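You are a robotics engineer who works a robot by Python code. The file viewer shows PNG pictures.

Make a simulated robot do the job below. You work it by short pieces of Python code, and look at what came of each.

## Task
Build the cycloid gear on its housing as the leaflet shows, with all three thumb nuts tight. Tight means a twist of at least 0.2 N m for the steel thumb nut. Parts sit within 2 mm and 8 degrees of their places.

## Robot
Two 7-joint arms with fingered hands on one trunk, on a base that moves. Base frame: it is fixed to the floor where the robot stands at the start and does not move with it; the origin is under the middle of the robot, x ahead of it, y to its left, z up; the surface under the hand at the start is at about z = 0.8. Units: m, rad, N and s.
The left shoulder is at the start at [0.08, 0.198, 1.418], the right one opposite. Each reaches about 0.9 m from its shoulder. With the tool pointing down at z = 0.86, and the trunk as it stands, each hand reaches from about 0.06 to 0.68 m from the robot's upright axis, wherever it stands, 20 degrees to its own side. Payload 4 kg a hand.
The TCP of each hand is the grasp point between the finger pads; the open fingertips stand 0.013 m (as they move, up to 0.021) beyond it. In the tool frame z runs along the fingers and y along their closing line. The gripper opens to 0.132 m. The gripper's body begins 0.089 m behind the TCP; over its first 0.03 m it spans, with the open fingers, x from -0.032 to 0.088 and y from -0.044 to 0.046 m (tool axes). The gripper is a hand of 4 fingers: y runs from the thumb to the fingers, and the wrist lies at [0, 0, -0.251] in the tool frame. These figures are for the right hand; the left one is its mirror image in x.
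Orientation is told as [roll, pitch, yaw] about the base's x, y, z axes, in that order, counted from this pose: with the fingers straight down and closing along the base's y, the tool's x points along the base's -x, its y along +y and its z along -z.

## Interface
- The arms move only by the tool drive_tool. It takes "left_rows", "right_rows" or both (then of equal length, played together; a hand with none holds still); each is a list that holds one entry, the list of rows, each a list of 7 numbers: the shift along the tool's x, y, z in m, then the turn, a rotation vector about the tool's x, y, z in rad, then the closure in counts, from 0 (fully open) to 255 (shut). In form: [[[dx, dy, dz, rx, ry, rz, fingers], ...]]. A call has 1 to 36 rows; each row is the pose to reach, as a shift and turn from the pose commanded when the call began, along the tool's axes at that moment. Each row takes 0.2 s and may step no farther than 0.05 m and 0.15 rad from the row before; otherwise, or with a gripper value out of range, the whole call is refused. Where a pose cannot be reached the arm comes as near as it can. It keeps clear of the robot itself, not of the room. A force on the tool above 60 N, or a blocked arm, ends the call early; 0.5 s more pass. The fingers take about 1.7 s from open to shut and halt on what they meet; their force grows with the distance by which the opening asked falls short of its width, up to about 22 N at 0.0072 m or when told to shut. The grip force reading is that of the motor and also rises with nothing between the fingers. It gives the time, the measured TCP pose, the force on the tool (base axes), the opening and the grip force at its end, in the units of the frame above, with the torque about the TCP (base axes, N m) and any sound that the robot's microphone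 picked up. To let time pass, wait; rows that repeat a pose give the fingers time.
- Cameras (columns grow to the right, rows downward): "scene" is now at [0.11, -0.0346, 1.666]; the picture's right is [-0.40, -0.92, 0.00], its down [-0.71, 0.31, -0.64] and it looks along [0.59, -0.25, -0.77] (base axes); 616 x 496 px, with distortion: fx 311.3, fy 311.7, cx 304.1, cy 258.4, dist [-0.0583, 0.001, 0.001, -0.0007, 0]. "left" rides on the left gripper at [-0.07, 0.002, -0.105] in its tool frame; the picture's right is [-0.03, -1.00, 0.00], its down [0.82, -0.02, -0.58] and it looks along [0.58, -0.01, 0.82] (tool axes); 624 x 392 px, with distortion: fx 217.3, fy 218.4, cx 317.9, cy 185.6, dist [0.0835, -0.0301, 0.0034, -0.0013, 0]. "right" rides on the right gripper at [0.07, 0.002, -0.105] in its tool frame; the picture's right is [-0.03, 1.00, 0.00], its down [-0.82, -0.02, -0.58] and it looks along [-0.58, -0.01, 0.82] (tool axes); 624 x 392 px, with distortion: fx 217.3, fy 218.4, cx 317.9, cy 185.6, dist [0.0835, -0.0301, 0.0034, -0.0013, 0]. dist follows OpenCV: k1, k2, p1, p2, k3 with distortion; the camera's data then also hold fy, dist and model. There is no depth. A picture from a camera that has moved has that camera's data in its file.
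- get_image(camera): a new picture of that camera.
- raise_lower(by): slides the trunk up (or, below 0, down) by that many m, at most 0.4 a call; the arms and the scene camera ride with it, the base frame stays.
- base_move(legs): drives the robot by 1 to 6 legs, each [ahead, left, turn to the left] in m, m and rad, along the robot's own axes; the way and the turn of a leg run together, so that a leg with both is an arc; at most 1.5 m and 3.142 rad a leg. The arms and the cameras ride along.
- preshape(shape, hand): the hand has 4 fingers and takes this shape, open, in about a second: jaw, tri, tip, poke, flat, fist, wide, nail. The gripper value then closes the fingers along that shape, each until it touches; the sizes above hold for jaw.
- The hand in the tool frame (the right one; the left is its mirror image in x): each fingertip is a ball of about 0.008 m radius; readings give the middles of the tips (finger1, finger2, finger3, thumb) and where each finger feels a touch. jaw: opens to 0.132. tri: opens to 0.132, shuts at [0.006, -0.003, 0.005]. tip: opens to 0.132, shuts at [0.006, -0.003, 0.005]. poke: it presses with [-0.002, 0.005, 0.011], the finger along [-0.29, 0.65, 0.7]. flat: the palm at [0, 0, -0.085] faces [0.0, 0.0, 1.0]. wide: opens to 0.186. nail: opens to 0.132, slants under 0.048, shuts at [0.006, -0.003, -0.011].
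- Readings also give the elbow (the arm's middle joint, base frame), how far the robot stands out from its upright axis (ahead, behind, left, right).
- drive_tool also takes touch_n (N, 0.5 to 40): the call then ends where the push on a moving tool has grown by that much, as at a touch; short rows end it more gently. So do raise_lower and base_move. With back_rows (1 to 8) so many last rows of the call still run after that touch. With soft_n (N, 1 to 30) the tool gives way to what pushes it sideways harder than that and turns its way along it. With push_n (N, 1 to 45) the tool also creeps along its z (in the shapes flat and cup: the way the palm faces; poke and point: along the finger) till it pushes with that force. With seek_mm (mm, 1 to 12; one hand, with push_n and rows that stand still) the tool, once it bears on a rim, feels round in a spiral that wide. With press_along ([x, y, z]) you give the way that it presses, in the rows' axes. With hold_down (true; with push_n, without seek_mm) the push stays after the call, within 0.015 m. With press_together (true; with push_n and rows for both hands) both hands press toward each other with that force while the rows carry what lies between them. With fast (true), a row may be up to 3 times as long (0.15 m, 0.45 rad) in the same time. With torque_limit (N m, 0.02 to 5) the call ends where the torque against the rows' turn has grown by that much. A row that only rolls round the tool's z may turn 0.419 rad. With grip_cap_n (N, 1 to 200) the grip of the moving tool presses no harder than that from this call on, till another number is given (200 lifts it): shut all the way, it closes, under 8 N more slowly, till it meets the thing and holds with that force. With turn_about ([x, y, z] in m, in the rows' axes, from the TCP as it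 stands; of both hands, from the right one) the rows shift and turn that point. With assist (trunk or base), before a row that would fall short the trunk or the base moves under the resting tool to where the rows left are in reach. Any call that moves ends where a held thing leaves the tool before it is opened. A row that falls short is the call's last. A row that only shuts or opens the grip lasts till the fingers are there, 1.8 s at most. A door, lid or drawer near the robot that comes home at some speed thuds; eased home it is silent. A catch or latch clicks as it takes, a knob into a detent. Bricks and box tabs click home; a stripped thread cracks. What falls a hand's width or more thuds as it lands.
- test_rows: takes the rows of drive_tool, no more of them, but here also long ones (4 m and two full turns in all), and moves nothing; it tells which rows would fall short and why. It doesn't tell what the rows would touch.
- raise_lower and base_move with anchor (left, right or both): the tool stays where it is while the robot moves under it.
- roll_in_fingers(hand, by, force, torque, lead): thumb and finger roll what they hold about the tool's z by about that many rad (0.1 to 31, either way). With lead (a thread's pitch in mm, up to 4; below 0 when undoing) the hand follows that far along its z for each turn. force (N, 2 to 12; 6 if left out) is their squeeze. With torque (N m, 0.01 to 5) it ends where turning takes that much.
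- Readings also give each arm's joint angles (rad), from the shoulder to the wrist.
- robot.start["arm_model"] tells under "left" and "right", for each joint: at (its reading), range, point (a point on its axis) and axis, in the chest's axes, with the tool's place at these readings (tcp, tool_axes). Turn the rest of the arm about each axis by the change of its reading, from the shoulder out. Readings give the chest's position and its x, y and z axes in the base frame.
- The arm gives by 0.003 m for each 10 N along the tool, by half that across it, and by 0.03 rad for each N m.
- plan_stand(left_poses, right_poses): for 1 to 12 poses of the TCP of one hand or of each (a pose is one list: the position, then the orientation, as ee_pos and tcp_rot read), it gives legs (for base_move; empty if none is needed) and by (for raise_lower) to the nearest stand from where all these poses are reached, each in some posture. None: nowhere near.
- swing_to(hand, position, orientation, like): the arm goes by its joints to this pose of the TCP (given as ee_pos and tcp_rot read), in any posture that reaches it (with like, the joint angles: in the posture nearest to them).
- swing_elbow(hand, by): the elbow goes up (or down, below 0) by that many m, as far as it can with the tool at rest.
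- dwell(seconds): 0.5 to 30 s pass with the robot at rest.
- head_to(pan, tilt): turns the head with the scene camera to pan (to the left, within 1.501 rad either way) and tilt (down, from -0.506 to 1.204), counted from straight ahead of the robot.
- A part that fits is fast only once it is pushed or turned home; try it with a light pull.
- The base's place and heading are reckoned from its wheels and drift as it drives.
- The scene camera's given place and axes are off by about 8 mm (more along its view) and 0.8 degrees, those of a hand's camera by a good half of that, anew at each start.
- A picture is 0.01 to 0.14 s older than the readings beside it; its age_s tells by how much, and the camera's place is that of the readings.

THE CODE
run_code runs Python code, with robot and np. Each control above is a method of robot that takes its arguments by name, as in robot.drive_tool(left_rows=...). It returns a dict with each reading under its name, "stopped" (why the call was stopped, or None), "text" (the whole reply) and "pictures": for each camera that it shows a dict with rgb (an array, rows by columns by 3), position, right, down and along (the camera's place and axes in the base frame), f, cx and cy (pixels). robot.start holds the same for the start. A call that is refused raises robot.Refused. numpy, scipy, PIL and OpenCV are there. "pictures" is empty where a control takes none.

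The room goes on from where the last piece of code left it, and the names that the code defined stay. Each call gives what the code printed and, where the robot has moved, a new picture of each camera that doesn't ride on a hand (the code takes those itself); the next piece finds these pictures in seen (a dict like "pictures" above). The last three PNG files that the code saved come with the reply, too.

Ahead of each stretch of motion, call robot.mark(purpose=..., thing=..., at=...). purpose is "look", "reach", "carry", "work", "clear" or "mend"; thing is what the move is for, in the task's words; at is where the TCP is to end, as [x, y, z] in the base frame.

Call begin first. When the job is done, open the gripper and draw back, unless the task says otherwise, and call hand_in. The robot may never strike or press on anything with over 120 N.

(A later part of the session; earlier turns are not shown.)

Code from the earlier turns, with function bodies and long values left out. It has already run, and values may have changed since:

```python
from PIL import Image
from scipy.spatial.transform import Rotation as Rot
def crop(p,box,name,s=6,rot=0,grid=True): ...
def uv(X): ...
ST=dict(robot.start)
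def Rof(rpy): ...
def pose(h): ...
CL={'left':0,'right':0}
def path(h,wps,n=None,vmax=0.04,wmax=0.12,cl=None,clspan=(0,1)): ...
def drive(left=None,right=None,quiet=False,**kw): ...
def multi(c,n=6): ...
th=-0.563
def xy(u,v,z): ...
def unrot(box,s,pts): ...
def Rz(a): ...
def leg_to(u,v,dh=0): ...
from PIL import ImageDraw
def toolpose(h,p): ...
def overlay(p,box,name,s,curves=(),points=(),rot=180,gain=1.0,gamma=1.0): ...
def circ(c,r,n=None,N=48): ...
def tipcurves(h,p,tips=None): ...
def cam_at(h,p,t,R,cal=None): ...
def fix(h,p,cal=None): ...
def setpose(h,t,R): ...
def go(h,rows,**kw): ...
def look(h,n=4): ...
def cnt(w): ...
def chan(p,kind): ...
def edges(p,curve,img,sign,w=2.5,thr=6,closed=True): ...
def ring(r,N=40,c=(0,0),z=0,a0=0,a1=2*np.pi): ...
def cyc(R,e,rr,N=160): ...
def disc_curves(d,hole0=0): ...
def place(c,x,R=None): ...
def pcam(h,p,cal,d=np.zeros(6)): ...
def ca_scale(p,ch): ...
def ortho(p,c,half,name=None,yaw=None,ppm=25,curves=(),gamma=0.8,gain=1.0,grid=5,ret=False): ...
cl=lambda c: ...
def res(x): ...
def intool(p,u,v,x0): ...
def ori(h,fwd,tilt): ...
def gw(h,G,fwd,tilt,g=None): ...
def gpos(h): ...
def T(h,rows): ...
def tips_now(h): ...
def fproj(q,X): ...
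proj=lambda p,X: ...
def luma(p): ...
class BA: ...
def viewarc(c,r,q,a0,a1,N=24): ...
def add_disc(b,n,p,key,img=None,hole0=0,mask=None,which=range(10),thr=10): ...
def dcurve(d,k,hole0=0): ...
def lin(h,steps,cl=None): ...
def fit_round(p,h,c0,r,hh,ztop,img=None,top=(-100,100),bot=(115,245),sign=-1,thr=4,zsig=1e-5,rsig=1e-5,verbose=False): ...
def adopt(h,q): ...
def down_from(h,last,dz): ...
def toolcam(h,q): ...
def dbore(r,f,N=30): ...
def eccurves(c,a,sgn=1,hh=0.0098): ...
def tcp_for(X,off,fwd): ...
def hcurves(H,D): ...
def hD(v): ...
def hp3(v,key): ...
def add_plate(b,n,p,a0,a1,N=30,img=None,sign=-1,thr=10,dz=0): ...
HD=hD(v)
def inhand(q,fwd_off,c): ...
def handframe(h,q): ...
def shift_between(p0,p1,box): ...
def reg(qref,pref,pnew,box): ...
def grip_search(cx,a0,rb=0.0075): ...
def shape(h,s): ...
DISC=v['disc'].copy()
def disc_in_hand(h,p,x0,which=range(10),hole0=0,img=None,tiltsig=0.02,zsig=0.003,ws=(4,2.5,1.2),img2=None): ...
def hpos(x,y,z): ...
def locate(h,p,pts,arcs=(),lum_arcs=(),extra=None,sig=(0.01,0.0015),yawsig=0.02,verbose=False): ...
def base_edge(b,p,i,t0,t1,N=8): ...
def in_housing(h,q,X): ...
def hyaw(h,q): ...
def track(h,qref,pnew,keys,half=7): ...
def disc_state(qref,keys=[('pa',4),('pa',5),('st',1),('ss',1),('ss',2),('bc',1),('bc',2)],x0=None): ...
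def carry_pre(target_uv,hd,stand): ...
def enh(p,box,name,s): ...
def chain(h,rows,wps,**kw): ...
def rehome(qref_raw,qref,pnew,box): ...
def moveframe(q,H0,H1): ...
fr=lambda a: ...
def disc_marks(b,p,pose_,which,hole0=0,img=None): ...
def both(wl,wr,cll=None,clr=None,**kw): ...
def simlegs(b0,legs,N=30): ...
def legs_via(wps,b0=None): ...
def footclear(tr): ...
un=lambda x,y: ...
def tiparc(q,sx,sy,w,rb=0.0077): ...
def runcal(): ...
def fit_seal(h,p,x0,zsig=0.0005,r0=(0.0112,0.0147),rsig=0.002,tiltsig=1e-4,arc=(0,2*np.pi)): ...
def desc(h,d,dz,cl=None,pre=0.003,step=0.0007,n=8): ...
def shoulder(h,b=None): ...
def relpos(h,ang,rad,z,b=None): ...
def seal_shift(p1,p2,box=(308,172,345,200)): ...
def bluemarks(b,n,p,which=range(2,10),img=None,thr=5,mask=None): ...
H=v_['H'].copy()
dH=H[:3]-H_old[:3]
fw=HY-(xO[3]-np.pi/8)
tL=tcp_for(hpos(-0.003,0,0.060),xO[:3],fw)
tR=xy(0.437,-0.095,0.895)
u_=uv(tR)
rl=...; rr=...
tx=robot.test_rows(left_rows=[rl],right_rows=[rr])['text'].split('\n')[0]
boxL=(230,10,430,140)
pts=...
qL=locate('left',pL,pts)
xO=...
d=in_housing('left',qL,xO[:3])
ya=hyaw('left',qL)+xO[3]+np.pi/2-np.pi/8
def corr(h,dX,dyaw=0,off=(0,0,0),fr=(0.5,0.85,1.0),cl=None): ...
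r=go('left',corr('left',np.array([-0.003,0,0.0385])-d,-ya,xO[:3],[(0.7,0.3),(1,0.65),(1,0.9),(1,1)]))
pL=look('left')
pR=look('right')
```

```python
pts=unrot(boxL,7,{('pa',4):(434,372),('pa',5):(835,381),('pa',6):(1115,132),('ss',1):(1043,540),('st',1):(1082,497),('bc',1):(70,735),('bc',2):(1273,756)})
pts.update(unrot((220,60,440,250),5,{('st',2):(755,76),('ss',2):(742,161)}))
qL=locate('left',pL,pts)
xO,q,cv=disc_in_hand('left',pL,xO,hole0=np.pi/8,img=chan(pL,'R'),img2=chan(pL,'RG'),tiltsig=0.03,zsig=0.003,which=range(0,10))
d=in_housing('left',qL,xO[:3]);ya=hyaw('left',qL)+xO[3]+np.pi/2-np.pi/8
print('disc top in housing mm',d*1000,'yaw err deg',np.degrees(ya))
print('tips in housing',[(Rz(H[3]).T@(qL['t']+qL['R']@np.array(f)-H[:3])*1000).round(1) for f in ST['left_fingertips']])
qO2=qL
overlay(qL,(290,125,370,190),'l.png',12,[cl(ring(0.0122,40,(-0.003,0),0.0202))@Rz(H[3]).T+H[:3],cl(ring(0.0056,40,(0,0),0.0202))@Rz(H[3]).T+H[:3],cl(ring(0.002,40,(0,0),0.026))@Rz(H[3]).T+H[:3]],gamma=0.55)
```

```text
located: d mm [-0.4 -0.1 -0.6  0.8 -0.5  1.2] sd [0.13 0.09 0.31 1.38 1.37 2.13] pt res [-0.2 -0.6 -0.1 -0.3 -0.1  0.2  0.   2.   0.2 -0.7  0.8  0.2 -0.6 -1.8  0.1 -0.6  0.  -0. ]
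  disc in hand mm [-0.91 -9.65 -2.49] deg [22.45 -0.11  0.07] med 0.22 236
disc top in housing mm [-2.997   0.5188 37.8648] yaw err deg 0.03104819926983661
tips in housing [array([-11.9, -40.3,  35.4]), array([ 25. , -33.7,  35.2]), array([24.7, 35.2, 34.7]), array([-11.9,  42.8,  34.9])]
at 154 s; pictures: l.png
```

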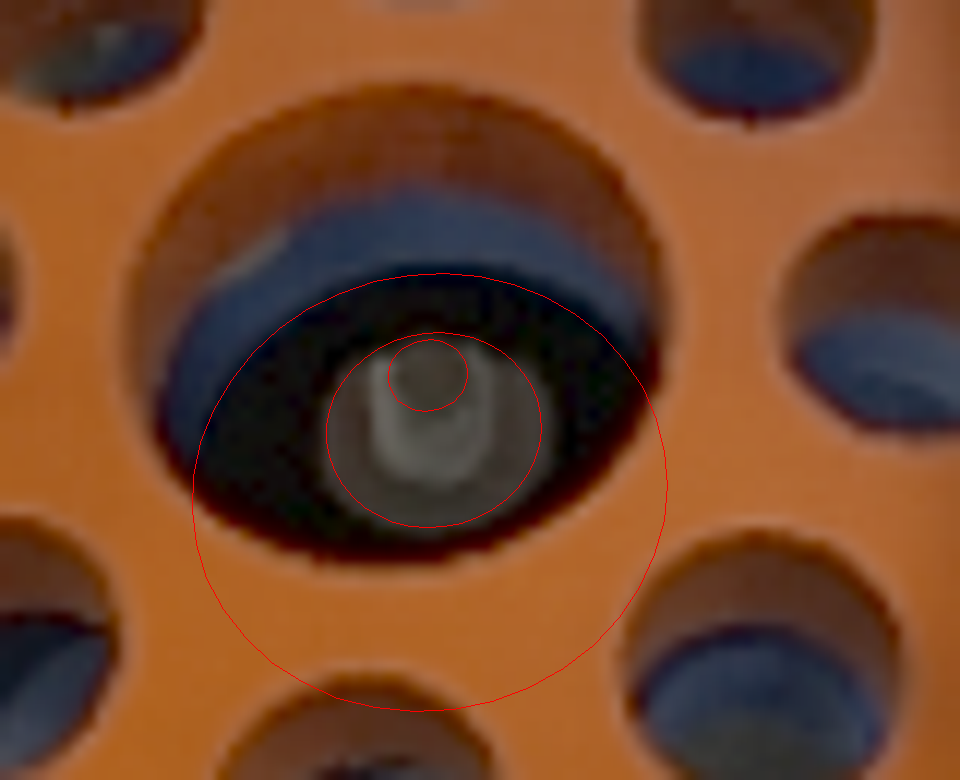

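```python
dxy=np.array([-0.0028,-0.00015])-d[:2]
st=[Rz(H[3])@np.r_[dxy,-z] for z in [0.0008,0.002,0.0035,0.005,0.0065,0.008,0.0095,0.011,0.0125,0.014,0.0155,0.0167,0.0177,0.0187]]
r=go('left',lin('left',st,255),touch_n=5,grip_cap_n=7)
pL=look('left');pR=look('right')
overlay(pL,boxL,'l.png',7,[],[hp3({'H':H},k) for k in [('pa',4),('pa',5),('pa',6),('ss',1),('st',1),('bc',1),('bc',2)]],gamma=0.65)
overlay(pL,(220,60,440,250),'l2.png',5,[],[hp3({'H':H},k) for k in [('ss',2),('st',2)]],gamma=0.7)
crop(pR,(260,230,400,345),'r.png',8,180,False)
```

```text
t 157.2 stopped: stopped in row 14 (right hand): the held thing left the tool; the commanded pose is now the measured one base [0.4403, 0.1332, -1.326]
  left [0.4964, -0.3151, 0.8738] [0.001, -0.002, 0.991] F [0.1, -0.6, -0.6] T [-0.02, 0.0, 0.09] w 0.0595 g 7.3 q [-0.6, -0.082, 0.913, 0.81, 2.473, 2.011, 0.684]
  | left_touch: [[-0.0214, 0.037, 0.0046], [0.0209, 0.0289, 0.0053], [0.0214, -0.0303, 0.0053], [-0.0197, -0.0389, 0.0051]]
  | left joints allow a turn about the tool's z of: [3.84, -2.443]
  | stops so far: 1
  | stopped in row 14 (right hand): the held thing left the tool; the commanded pose is now the measured one
  cam-tool [ 0.4962 -0.315   0.874 ] [-0.0006  0.0008  0.9914] minus cmd mm [-0.2  0.1  0.2]
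  cam-tool [ 0.3182 -0.3145  0.8931] [-0.0017 -0.0006 -0.0052] minus cmd mm [-0.7 -1.  -1.9]
at 157 s; pictures: scene, l.png, l2.png, r.png
```

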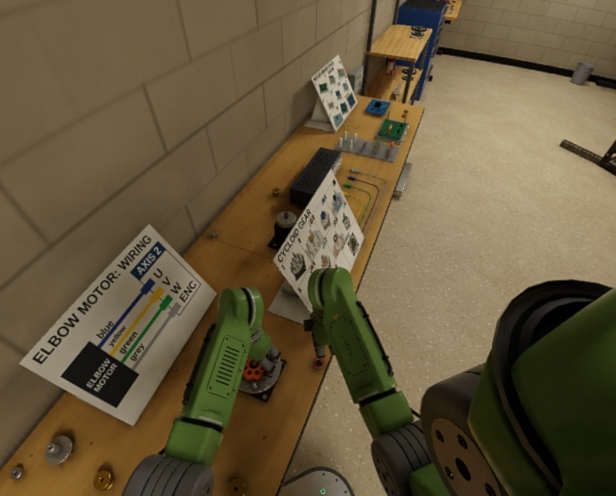

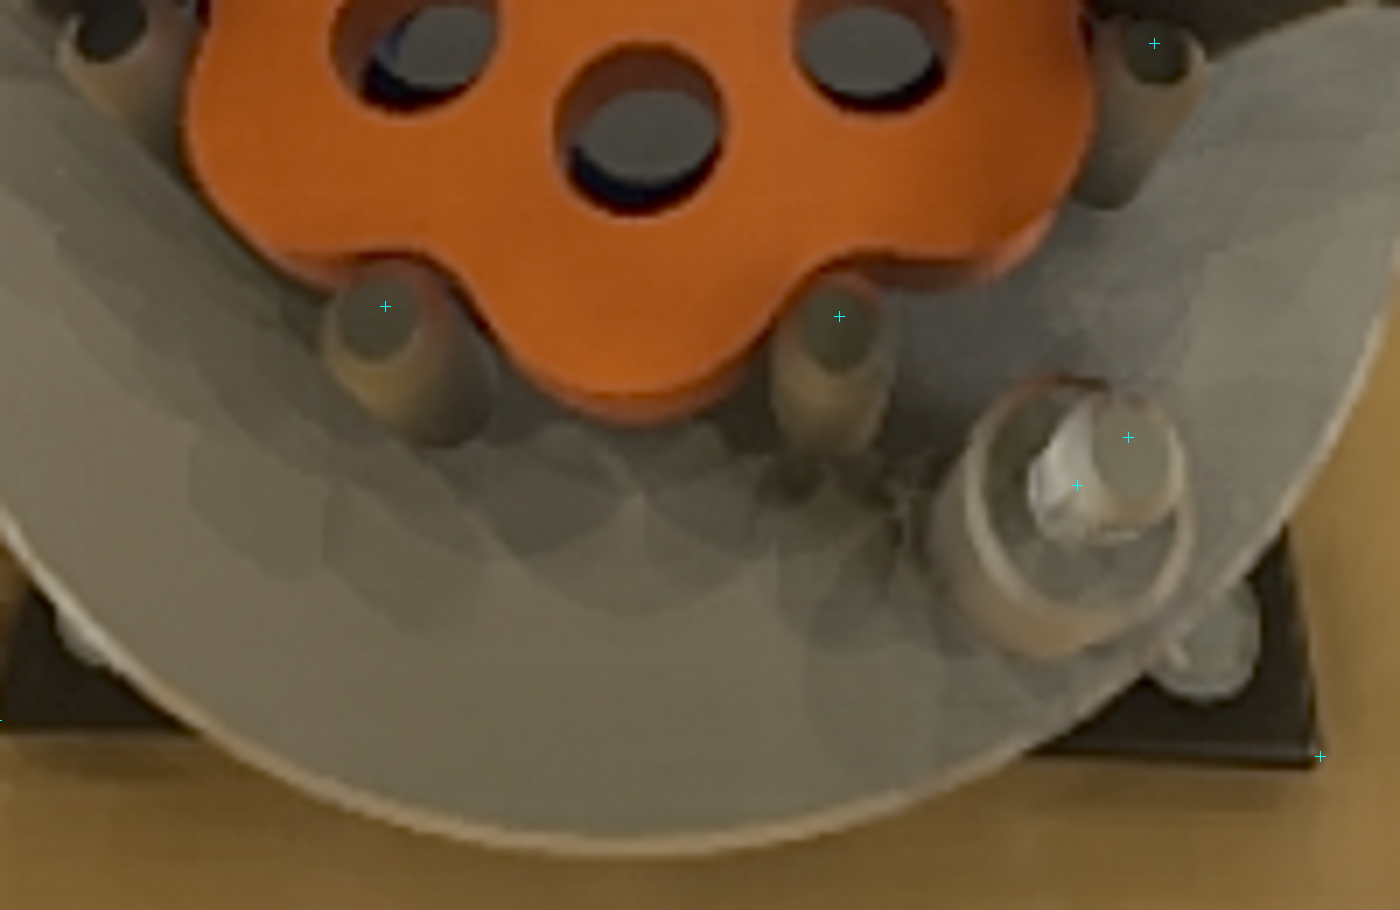

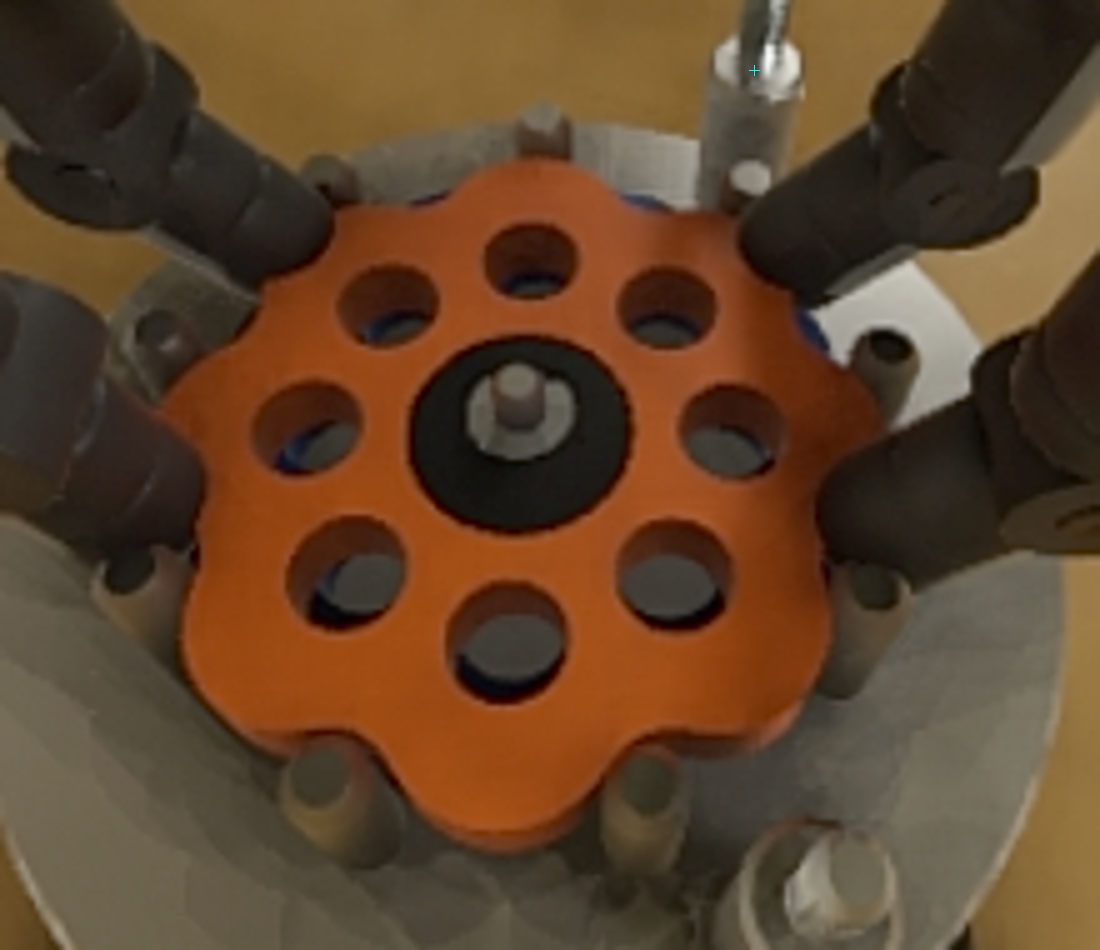

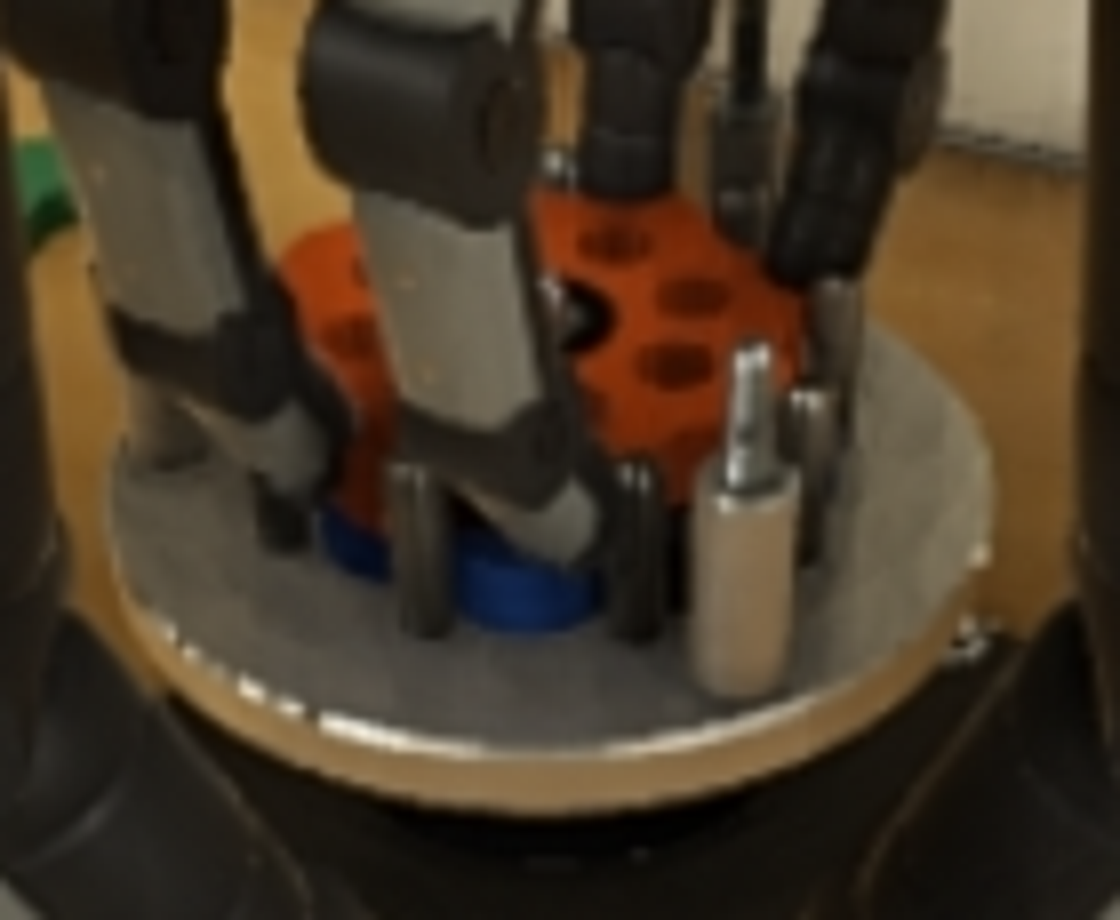

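```python
print(r['text'])
pS=multi('scene',4);crop(pS,(270,310,370,410),'s.png',9,0,False)
Image.fromarray(pR['rgb']).resize((1248,784),Image.BICUBIC).rotate(180).save('r.png')
crop(pL,(100,60,260,220),'l.png',6,180,False)
```

```text
time: 157.2
left_ee_pos: [0.4964, -0.3151, 0.8738]
left_tcp_rot: [0.001, -0.002, 0.991]
left_force: [0.1, -0.6, -0.6]
left_ft_torque: [-0.02, 0.0, 0.09]
left_width: 0.0595
left_grip_force: 7.3
left_shape: jaw
left_fingertips: [[-0.0185, 0.0386, 0.0056], [0.0175, 0.0321, 0.0051], [0.0183, -0.0342, 0.0051], [-0.018, -0.0416, 0.0053]]
left_touch: [[-0.0214, 0.037, 0.0046], [0.0209, 0.0289, 0.0053], [0.0214, -0.0303, 0.0053], [-0.0197, -0.0389, 0.0051]]
left_joint angles: [-0.6, -0.082, 0.913, 0.81, 2.473, 2.011, 0.684]
left_elbow: [0.6038, -0.0269, 1.1417]
right_ee_pos: [0.3194, -0.3146, 0.8953]
right_tcp_rot: [-0.001, -0.001, -0.005]
right_force: [-0.8, -0.2, 0.5]
right_ft_torque: [0.03, -0.02, 0.0]
right_width: 0.0
right_grip_force: 6.0
right_shape: jaw
right_fingertips: [[0.0181, 0.0047, 0.0057], [-0.0181, 0.0063, 0.0048], [-0.0185, -0.0067, 0.0053], [0.0171, -0.0056, 0.0056]]
right_joint angles: [0.08, -0.621, 1.133, 1.232, 2.388, 2.164, -0.592]
right_elbow: [0.2705, -0.0116, 1.1291]
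left joints allow a turn about the tool's z of: [3.84, -2.443]
trunk travel left (down, up): [-0.805, 0.035]
robot x, y, heading: [0.4403, 0.1332, -1.326]
stands out: [0.514, 0.275, 0.291, 0.318]
chest position: [0.4395, 0.128, 1.3948]
chest axes: [[0.2378, -0.9713, -0.0017], [0.9713, 0.2378, 0.0006], [-0.0001, -0.0018, 1.0]]
head pan, tilt: [-0.408, 0.876]
stops so far: 1
stopped in row 14 (right hand): the held thing left the tool; the commanded pose is now the measured one
at 157 s; pictures: s.png, r.png, l.png
```

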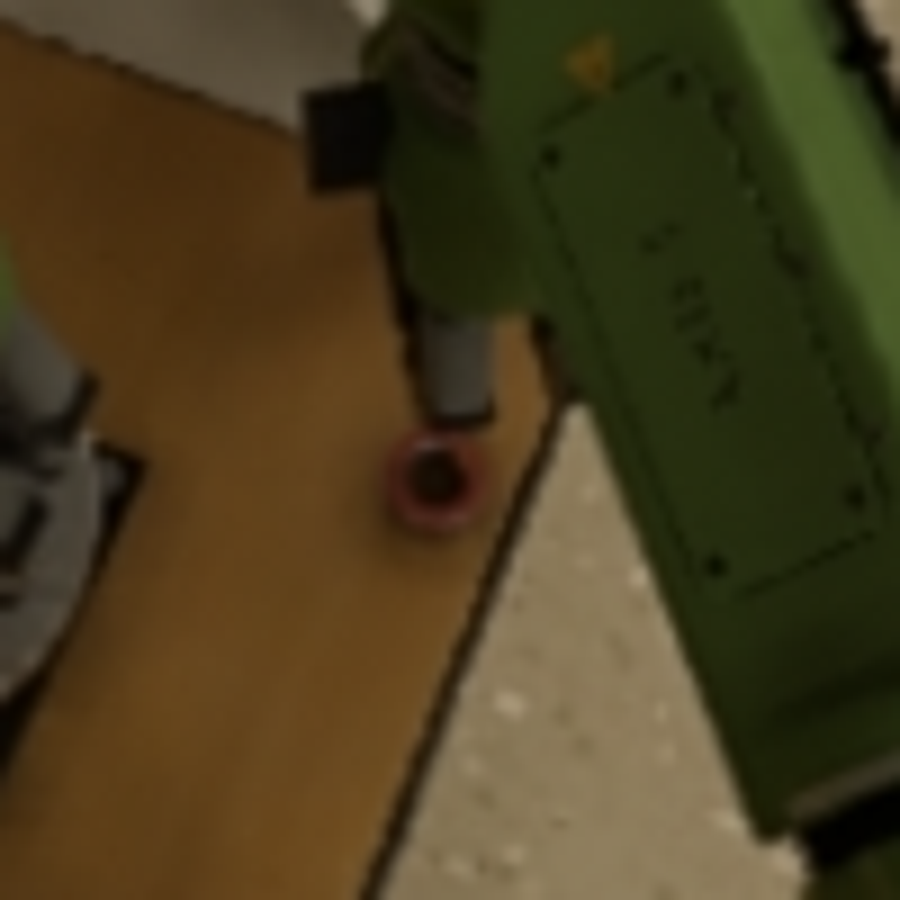

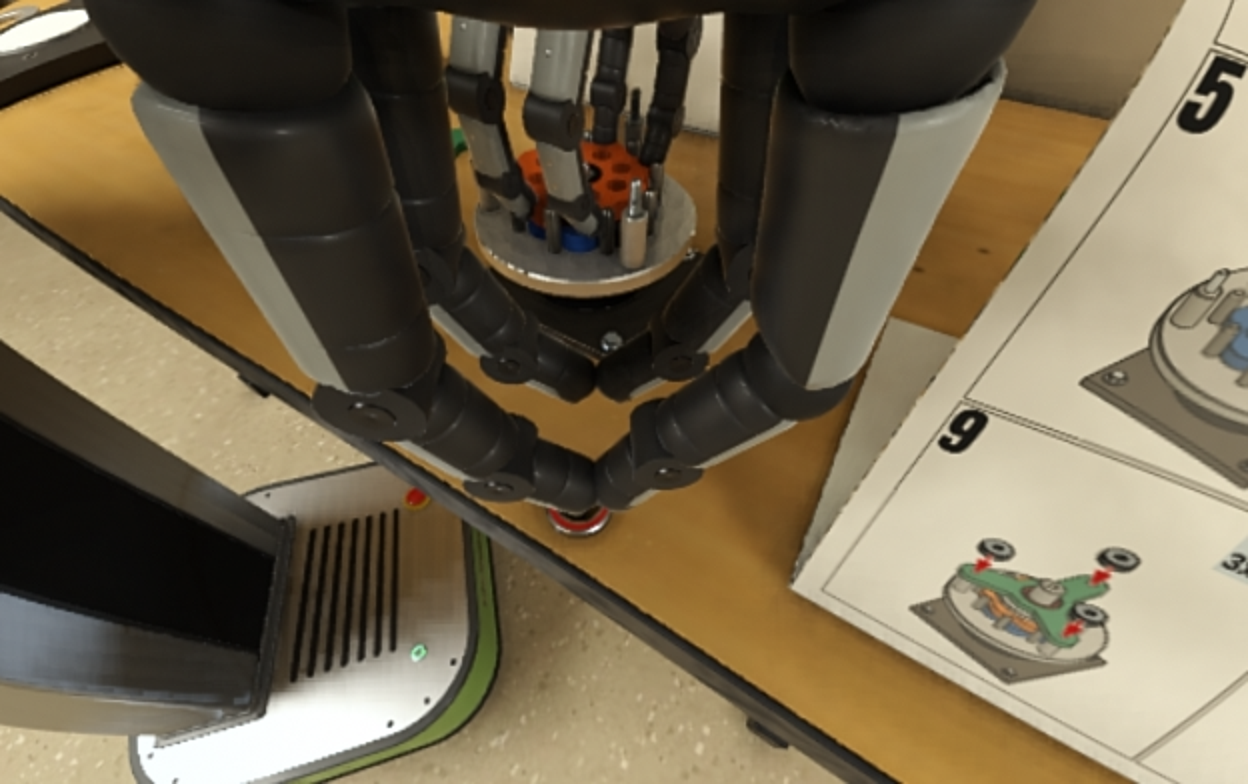

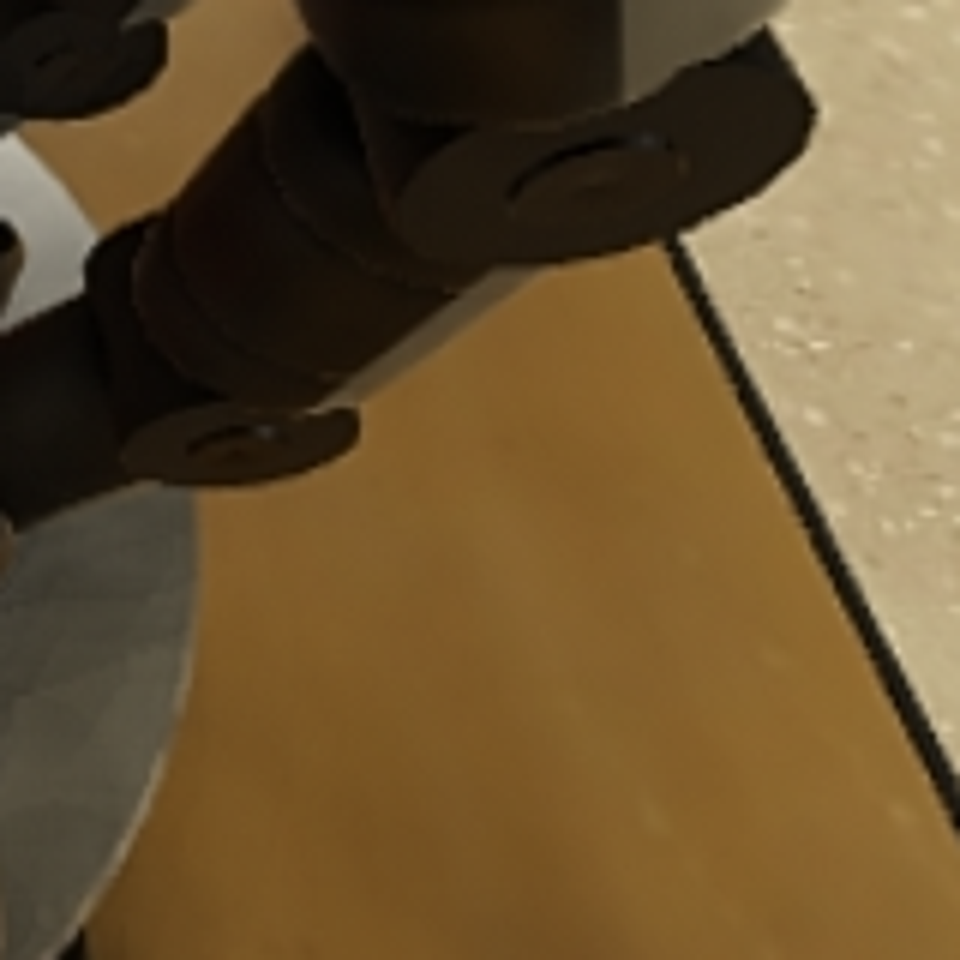

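```python
crop(pS,(0,410,130,496),'s.png',10,0,False)
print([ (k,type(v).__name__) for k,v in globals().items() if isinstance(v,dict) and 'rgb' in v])
```

```text
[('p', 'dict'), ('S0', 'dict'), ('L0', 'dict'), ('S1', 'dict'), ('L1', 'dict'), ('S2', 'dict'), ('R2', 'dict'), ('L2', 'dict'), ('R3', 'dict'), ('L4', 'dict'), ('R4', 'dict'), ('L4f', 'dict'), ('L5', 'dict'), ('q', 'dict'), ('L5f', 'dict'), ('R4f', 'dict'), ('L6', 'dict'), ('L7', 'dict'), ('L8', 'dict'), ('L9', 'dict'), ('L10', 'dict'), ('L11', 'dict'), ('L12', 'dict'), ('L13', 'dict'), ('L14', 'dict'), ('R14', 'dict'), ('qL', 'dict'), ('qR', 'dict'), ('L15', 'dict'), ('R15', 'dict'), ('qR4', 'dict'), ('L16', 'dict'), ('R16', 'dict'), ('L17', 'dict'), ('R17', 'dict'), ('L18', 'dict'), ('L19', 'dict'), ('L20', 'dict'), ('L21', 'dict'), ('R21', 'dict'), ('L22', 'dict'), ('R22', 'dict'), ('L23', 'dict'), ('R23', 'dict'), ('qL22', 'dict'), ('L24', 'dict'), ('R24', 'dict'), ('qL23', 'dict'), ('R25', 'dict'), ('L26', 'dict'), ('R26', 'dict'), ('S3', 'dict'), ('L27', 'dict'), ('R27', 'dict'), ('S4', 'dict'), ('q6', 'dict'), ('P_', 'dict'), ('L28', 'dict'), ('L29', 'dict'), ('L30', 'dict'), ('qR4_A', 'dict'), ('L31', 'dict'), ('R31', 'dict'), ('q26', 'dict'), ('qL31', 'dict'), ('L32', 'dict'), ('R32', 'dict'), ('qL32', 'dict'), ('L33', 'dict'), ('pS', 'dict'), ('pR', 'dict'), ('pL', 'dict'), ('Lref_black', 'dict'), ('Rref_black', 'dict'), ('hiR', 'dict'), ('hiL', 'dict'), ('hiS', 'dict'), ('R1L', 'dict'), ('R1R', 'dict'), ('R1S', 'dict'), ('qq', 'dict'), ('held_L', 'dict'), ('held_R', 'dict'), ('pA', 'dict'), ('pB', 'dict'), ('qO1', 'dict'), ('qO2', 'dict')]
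at 157 s; pictures: s.png
```

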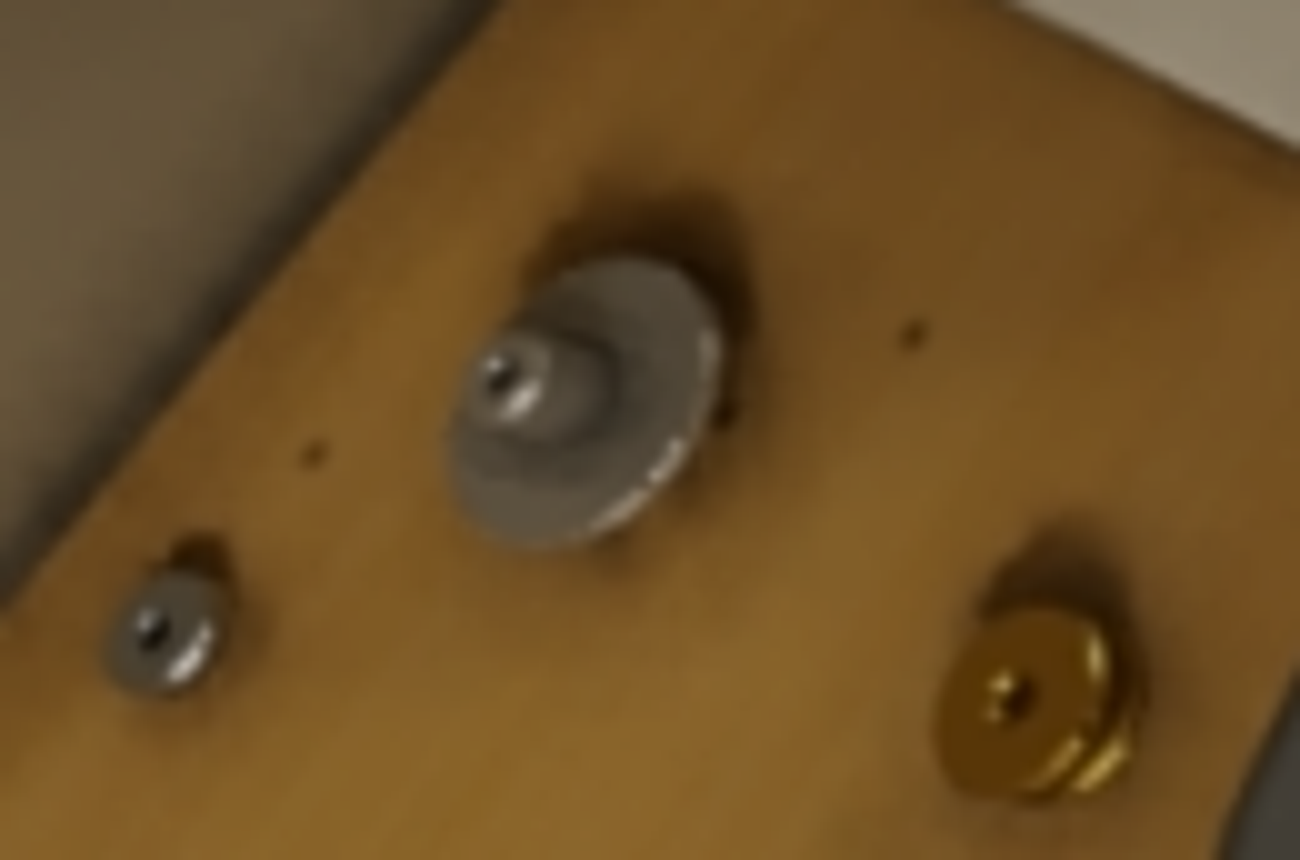

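```python
Fg=xy(0.915,0.36,0.83)
names=['S0','L0','S1','L1','S2','R2','L2','R3','L4','R4','L21','L26','R26','S3','L27','R27','S4','L28','L29','L30','L31','R31','hiR','hiL','Rref_black','Lref_black']
tiles=[]
for n in names:
    p_=globals()[n]
    if (Fg-p_['position'])@p_['along']<0.05: continue
    u=proj(p_,Fg)[0];hh,ww=p_['rgb'].shape[:2]
    if not(5<u[0]<ww-5 and 5<u[1]<hh-5): continue
    D=np.linalg.norm(Fg-p_['position']);rad=int(max(20,p_['f']*0.075/D));
    im=Image.fromarray(p_['rgb']).crop((int(u[0])-rad,int(u[1])-rad,int(u[0])+rad,int(u[1])+rad)).resize((360,360),Image.BICUBIC)
    if n[0]!='S': im=im.rotate(180)
    ImageDraw.Draw(im).text((5,5),n+' %.2f'%D,fill=(0,255,0));tiles.append(im)
print(len(tiles))
W=4;sheet=Image.new('RGB',(360*W,360*((len(tiles)+W-1)//W)))
for i,t_ in enumerate(tiles): sheet.paste(t_,(360*(i%W),360*(i//W)))
sheet.save('s.png')
```

```text
12
at 157 s; pictures: s.png
```

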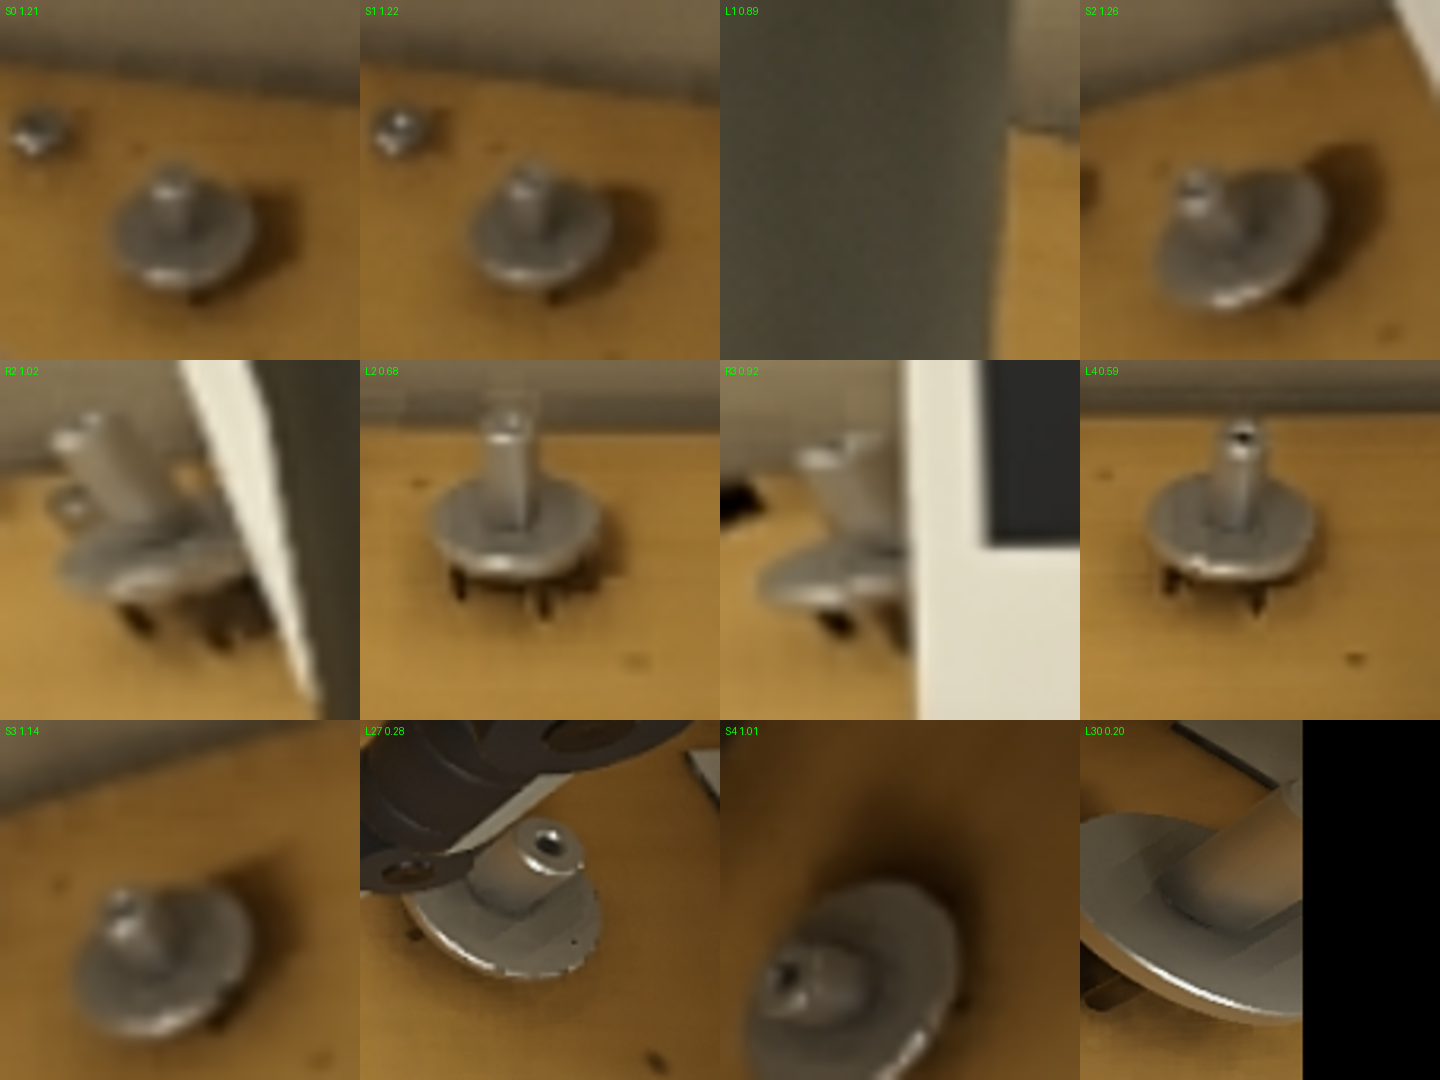

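```python
robot.mark(purpose='clear',thing='orange disc',at=list(map(float,pose('left')[0]+[0,0,0.05])))
rows=lin('left',[[0,0,0]],cnt(0.078))+lin('left',[[0,0,0.005],[0,0,0.014],[0,0,0.028],[0,0,0.045]],cnt(0.078))
r=go('left',rows,grip_cap_n=14)
pL=look('left');pR=look('right');Lref_or=pL;Rref_or=pR
crop(pL,(220,40,440,220),'l.png',5,180,False);crop(pR,(260,230,400,345),'r.png',8,180,False)
```

```text
t 159.5 stopped: None base [0.4403, 0.1332, -1.326]
  left [0.4948, -0.3164, 0.9193] [0.0, 0.0, 0.987] F [0.8, 0.6, 0.5] T [-0.05, -0.01, 0.01] w 0.0778 g 0.2 q [-0.6, -0.119, 1.033, 0.826, 2.388, 2.161, 0.595]
  | left joints allow a turn about the tool's z of: [3.665, -2.618]
  | stops so far: 1
  cmd [ 0.4964 -0.3151  0.9188] [ 0.001 -0.002  0.991] reading-cmd mm [-1.6 -1.3  0.5]
  cam-tool [ 0.4954 -0.3171  0.9198] [-0.0006  0.0033  0.9878] minus cmd mm [-1. -2.  1.]
  cam-tool [ 0.318  -0.3144  0.8932] [-0.0018 -0.0007 -0.0053] minus cmd mm [-0.9 -0.8 -1.8]
at 159 s; pictures: scene, l.png, r.png
```

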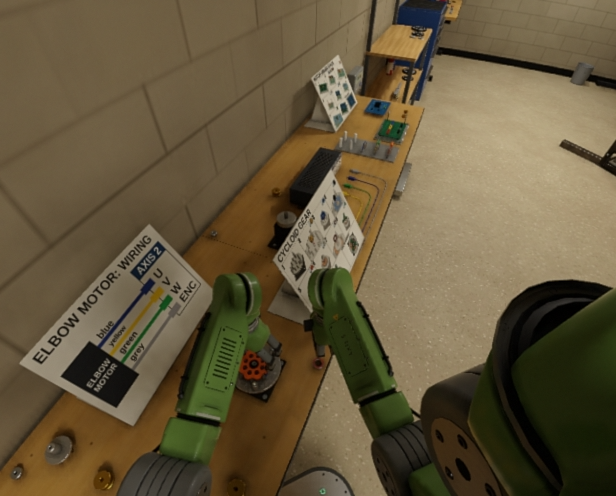

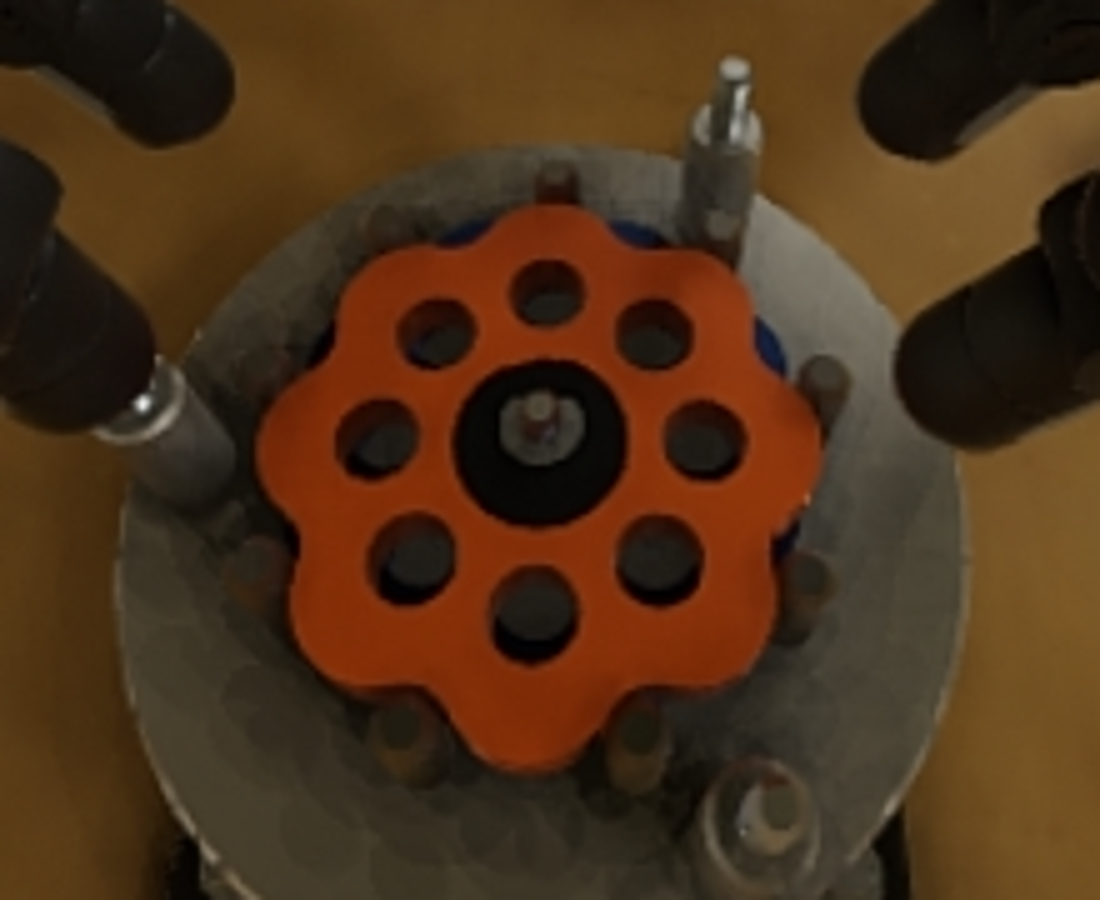

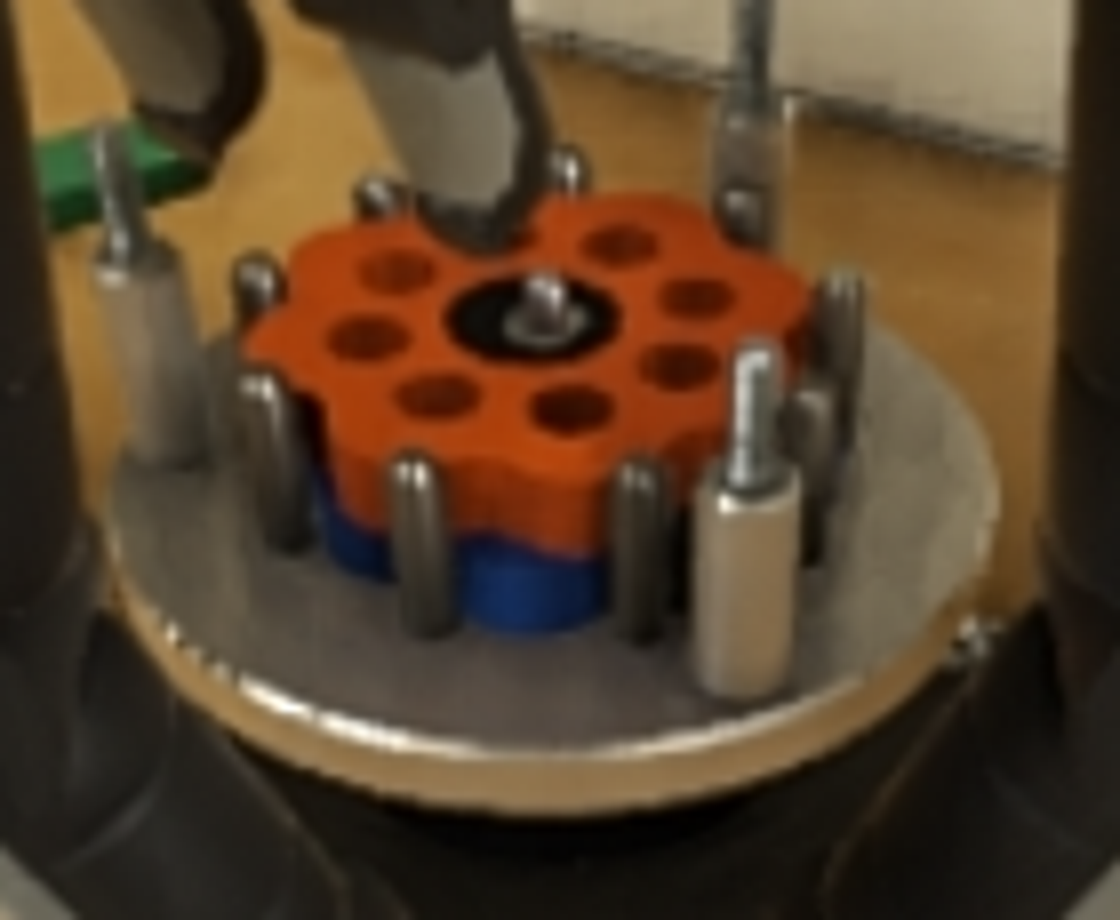

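```python
ptsL=unrot((220,40,440,220),5,{('pa',4):(395,728),('pa',5):(641,735),('pa',6):(812,573),('pa',7):(824,375),('pa',8):(721,221),('pa',0):(556,172),('st',2):(735,69),('st',1):(779,807),('ss',1):(761,825)})
ptsR=unrot((260,230,400,345),8,{('pa',6):(258,378),('pa',7):(415,461),('pa',8):(637,466),('pa',0):(808,396),('pa',1):(839,280),('pa',5):(257,263),('pa',3):(563,153),('pa',4):(379,184),('st',2):(757,346),('ss',2):(750,484),('ss',1):(137,256)})
b=BA();b.var('H',H,1e-6);b.pic('l','left',Lref_or,(0.003,0.003));b.pic('r','right',Rref_or,(0.004,0.004));b.var('or',[-0.003,0,0.0205,np.pi/8],[.002,.002,.002,.03])
for k,u in ptsL.items(): b.point('l',lambda v,q,k=k:hp3(v,k),u,0.4)
for k,u in ptsR.items(): b.point('r',lambda v,q,k=k:hp3(v,k),u,0.4)
b.solve(verbose=False)
def ormarks(b,n,p,which,img=None,thr=6,key='or'):
    for k in which: b.edge(n,lambda v,q,k=k:place(dcurve(DISC,k,np.pi/8),v[key] if key in v else ORH)@Rz(v['H'][3]).T+v['H'][:3],chan(p,'R') if img is None else img,1 if k==0 else -1,thr=thr)
ormarks(b,'l',Lref_or,range(1,10));ormarks(b,'r',Rref_or,[1,2,3,6,7,8,9])
v_=b.solve((2.5,1.5,1.0));ORH=v_['or'].copy();qRon=b.cam('r');qLor=b.cam('l');print('orange',ORH[:3]*1000,np.degrees(ORH[3]))
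orc=[cl(place(dcurve(DISC,k,np.pi/8),ORH))@Rz(H[3]).T+H[:3] for k in range(10)]
overlay(qRon,(275,240,390,320),'r.png',10,orc)
Fg=xy(0.915,0.36,0.83)+dH;print(uv(Fg))
tl_=xy(0.835,0.36,0.90);fwF=th-0.06
rows=path('left',[(xy(0.69,0.10,0.935),ori('left',th-1.1,0)),(xy(0.765,0.27,0.925),ori('left',th-0.5,0)),(tl_,ori('left',fwF,0))],cl=cnt(0.045))
print(len(rows),T('left',rows))
```

```text
H [ 0.4999 -0.3103  0.8501 -2.1533] +- [0. 0. 0. 0.]
dl [-0.0002  0.0005 -0.0019 -0.0019  0.0003  0.0018] +- [0.15 0.13 0.25 2.73 2.66 1.72]
dr [-0.001  -0.0007  0.0027 -0.0021 -0.0014  0.0023] +- [0.8  0.48 0.69 2.51 2.58 2.64]
or [-0.0024 -0.0002  0.0206  0.4086] +- [0.1  0.1  0.14 2.78]
edge med 0.22 287
pt rms 1.29 3.4
orange [-2.4077 -0.1905 20.6398] 23.41076518253741
[0.927  0.3576 0.8295]
13 every row is in reach
at 159 s; pictures: scene, r.png
```

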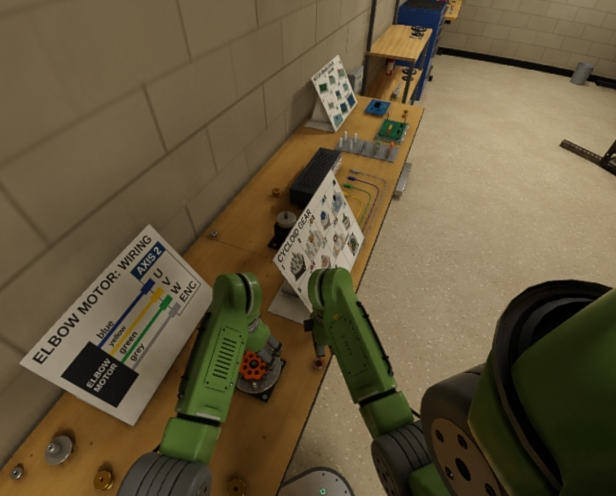

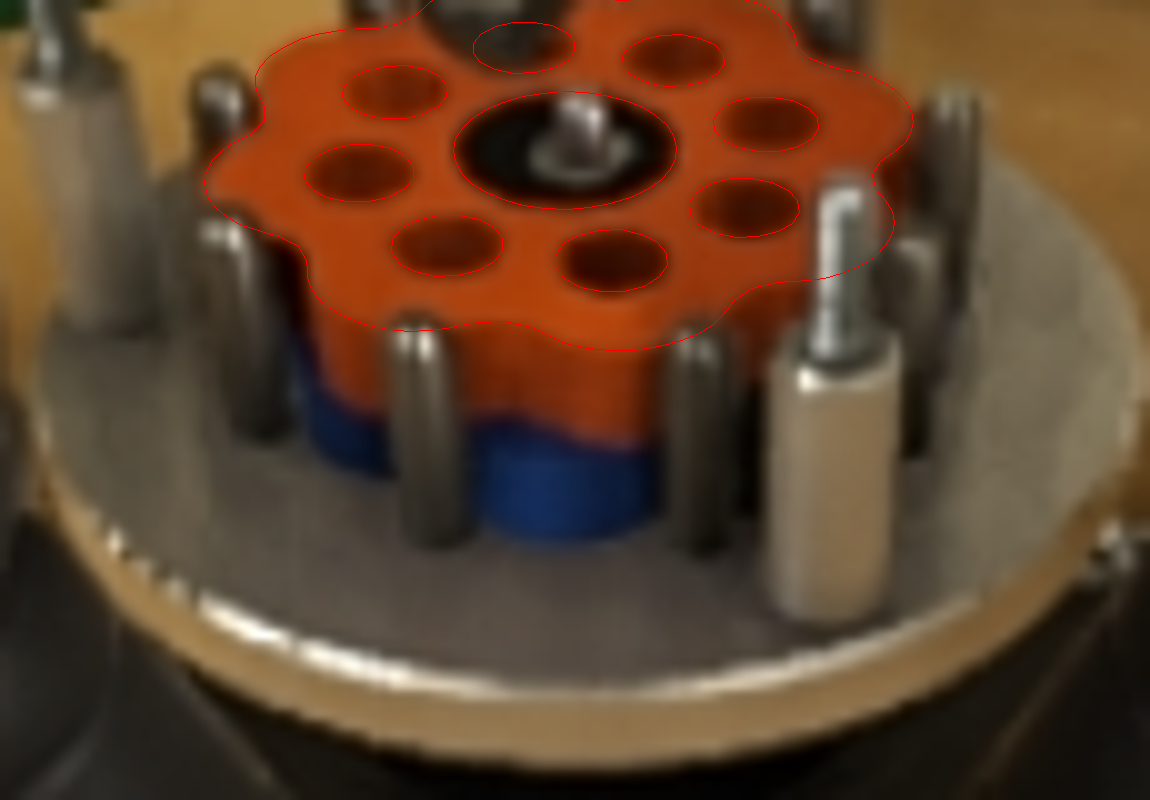

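```python
robot.mark(purpose='reach',thing='output flange',at=list(map(float,xy(0.945,0.358,0.853))))
r=go('left',rows)
pL=look('left');F1=pL
u=proj(pL,Fg)[0];print(u)
Image.fromarray(pL['rgb']).resize((1248,784),Image.BICUBIC).rotate(180).save('l.png')
boxF=(int(u[0])-60,int(u[1])-60,int(u[0])+60,int(u[1])+60);print(boxF)
overlay(pL,boxF,'l2.png',9,gamma=0.7)
```

```text
t 162.9 stopped: None base [0.4403, 0.1332, -1.326]
  left [0.8994, -0.1418, 0.8994] [0.003, 0.005, 2.513] F [0.1, 1.1, 0.0] T [0.07, 0.0, 0.01] w 0.0446 g 0.1 q [0.562, -0.492, 1.028, 1.253, 2.349, 2.234, 0.916]
  | left joints allow a turn about the tool's z of: [4.014, -2.269]
  | stops so far: 1
  cmd [ 0.8983 -0.1412  0.9   ] [0.     0.     2.5186] reading-cmd mm [ 1.1 -0.6 -0.6]
  cam-tool [ 0.8998 -0.1422  0.8993] [0.0059 0.004  2.5153] minus cmd mm [ 1.5 -0.9 -0.7]
[328.3376 214.6597]
(268, 154, 388, 274)
at 163 s; pictures: scene, l.png, l2.png
```

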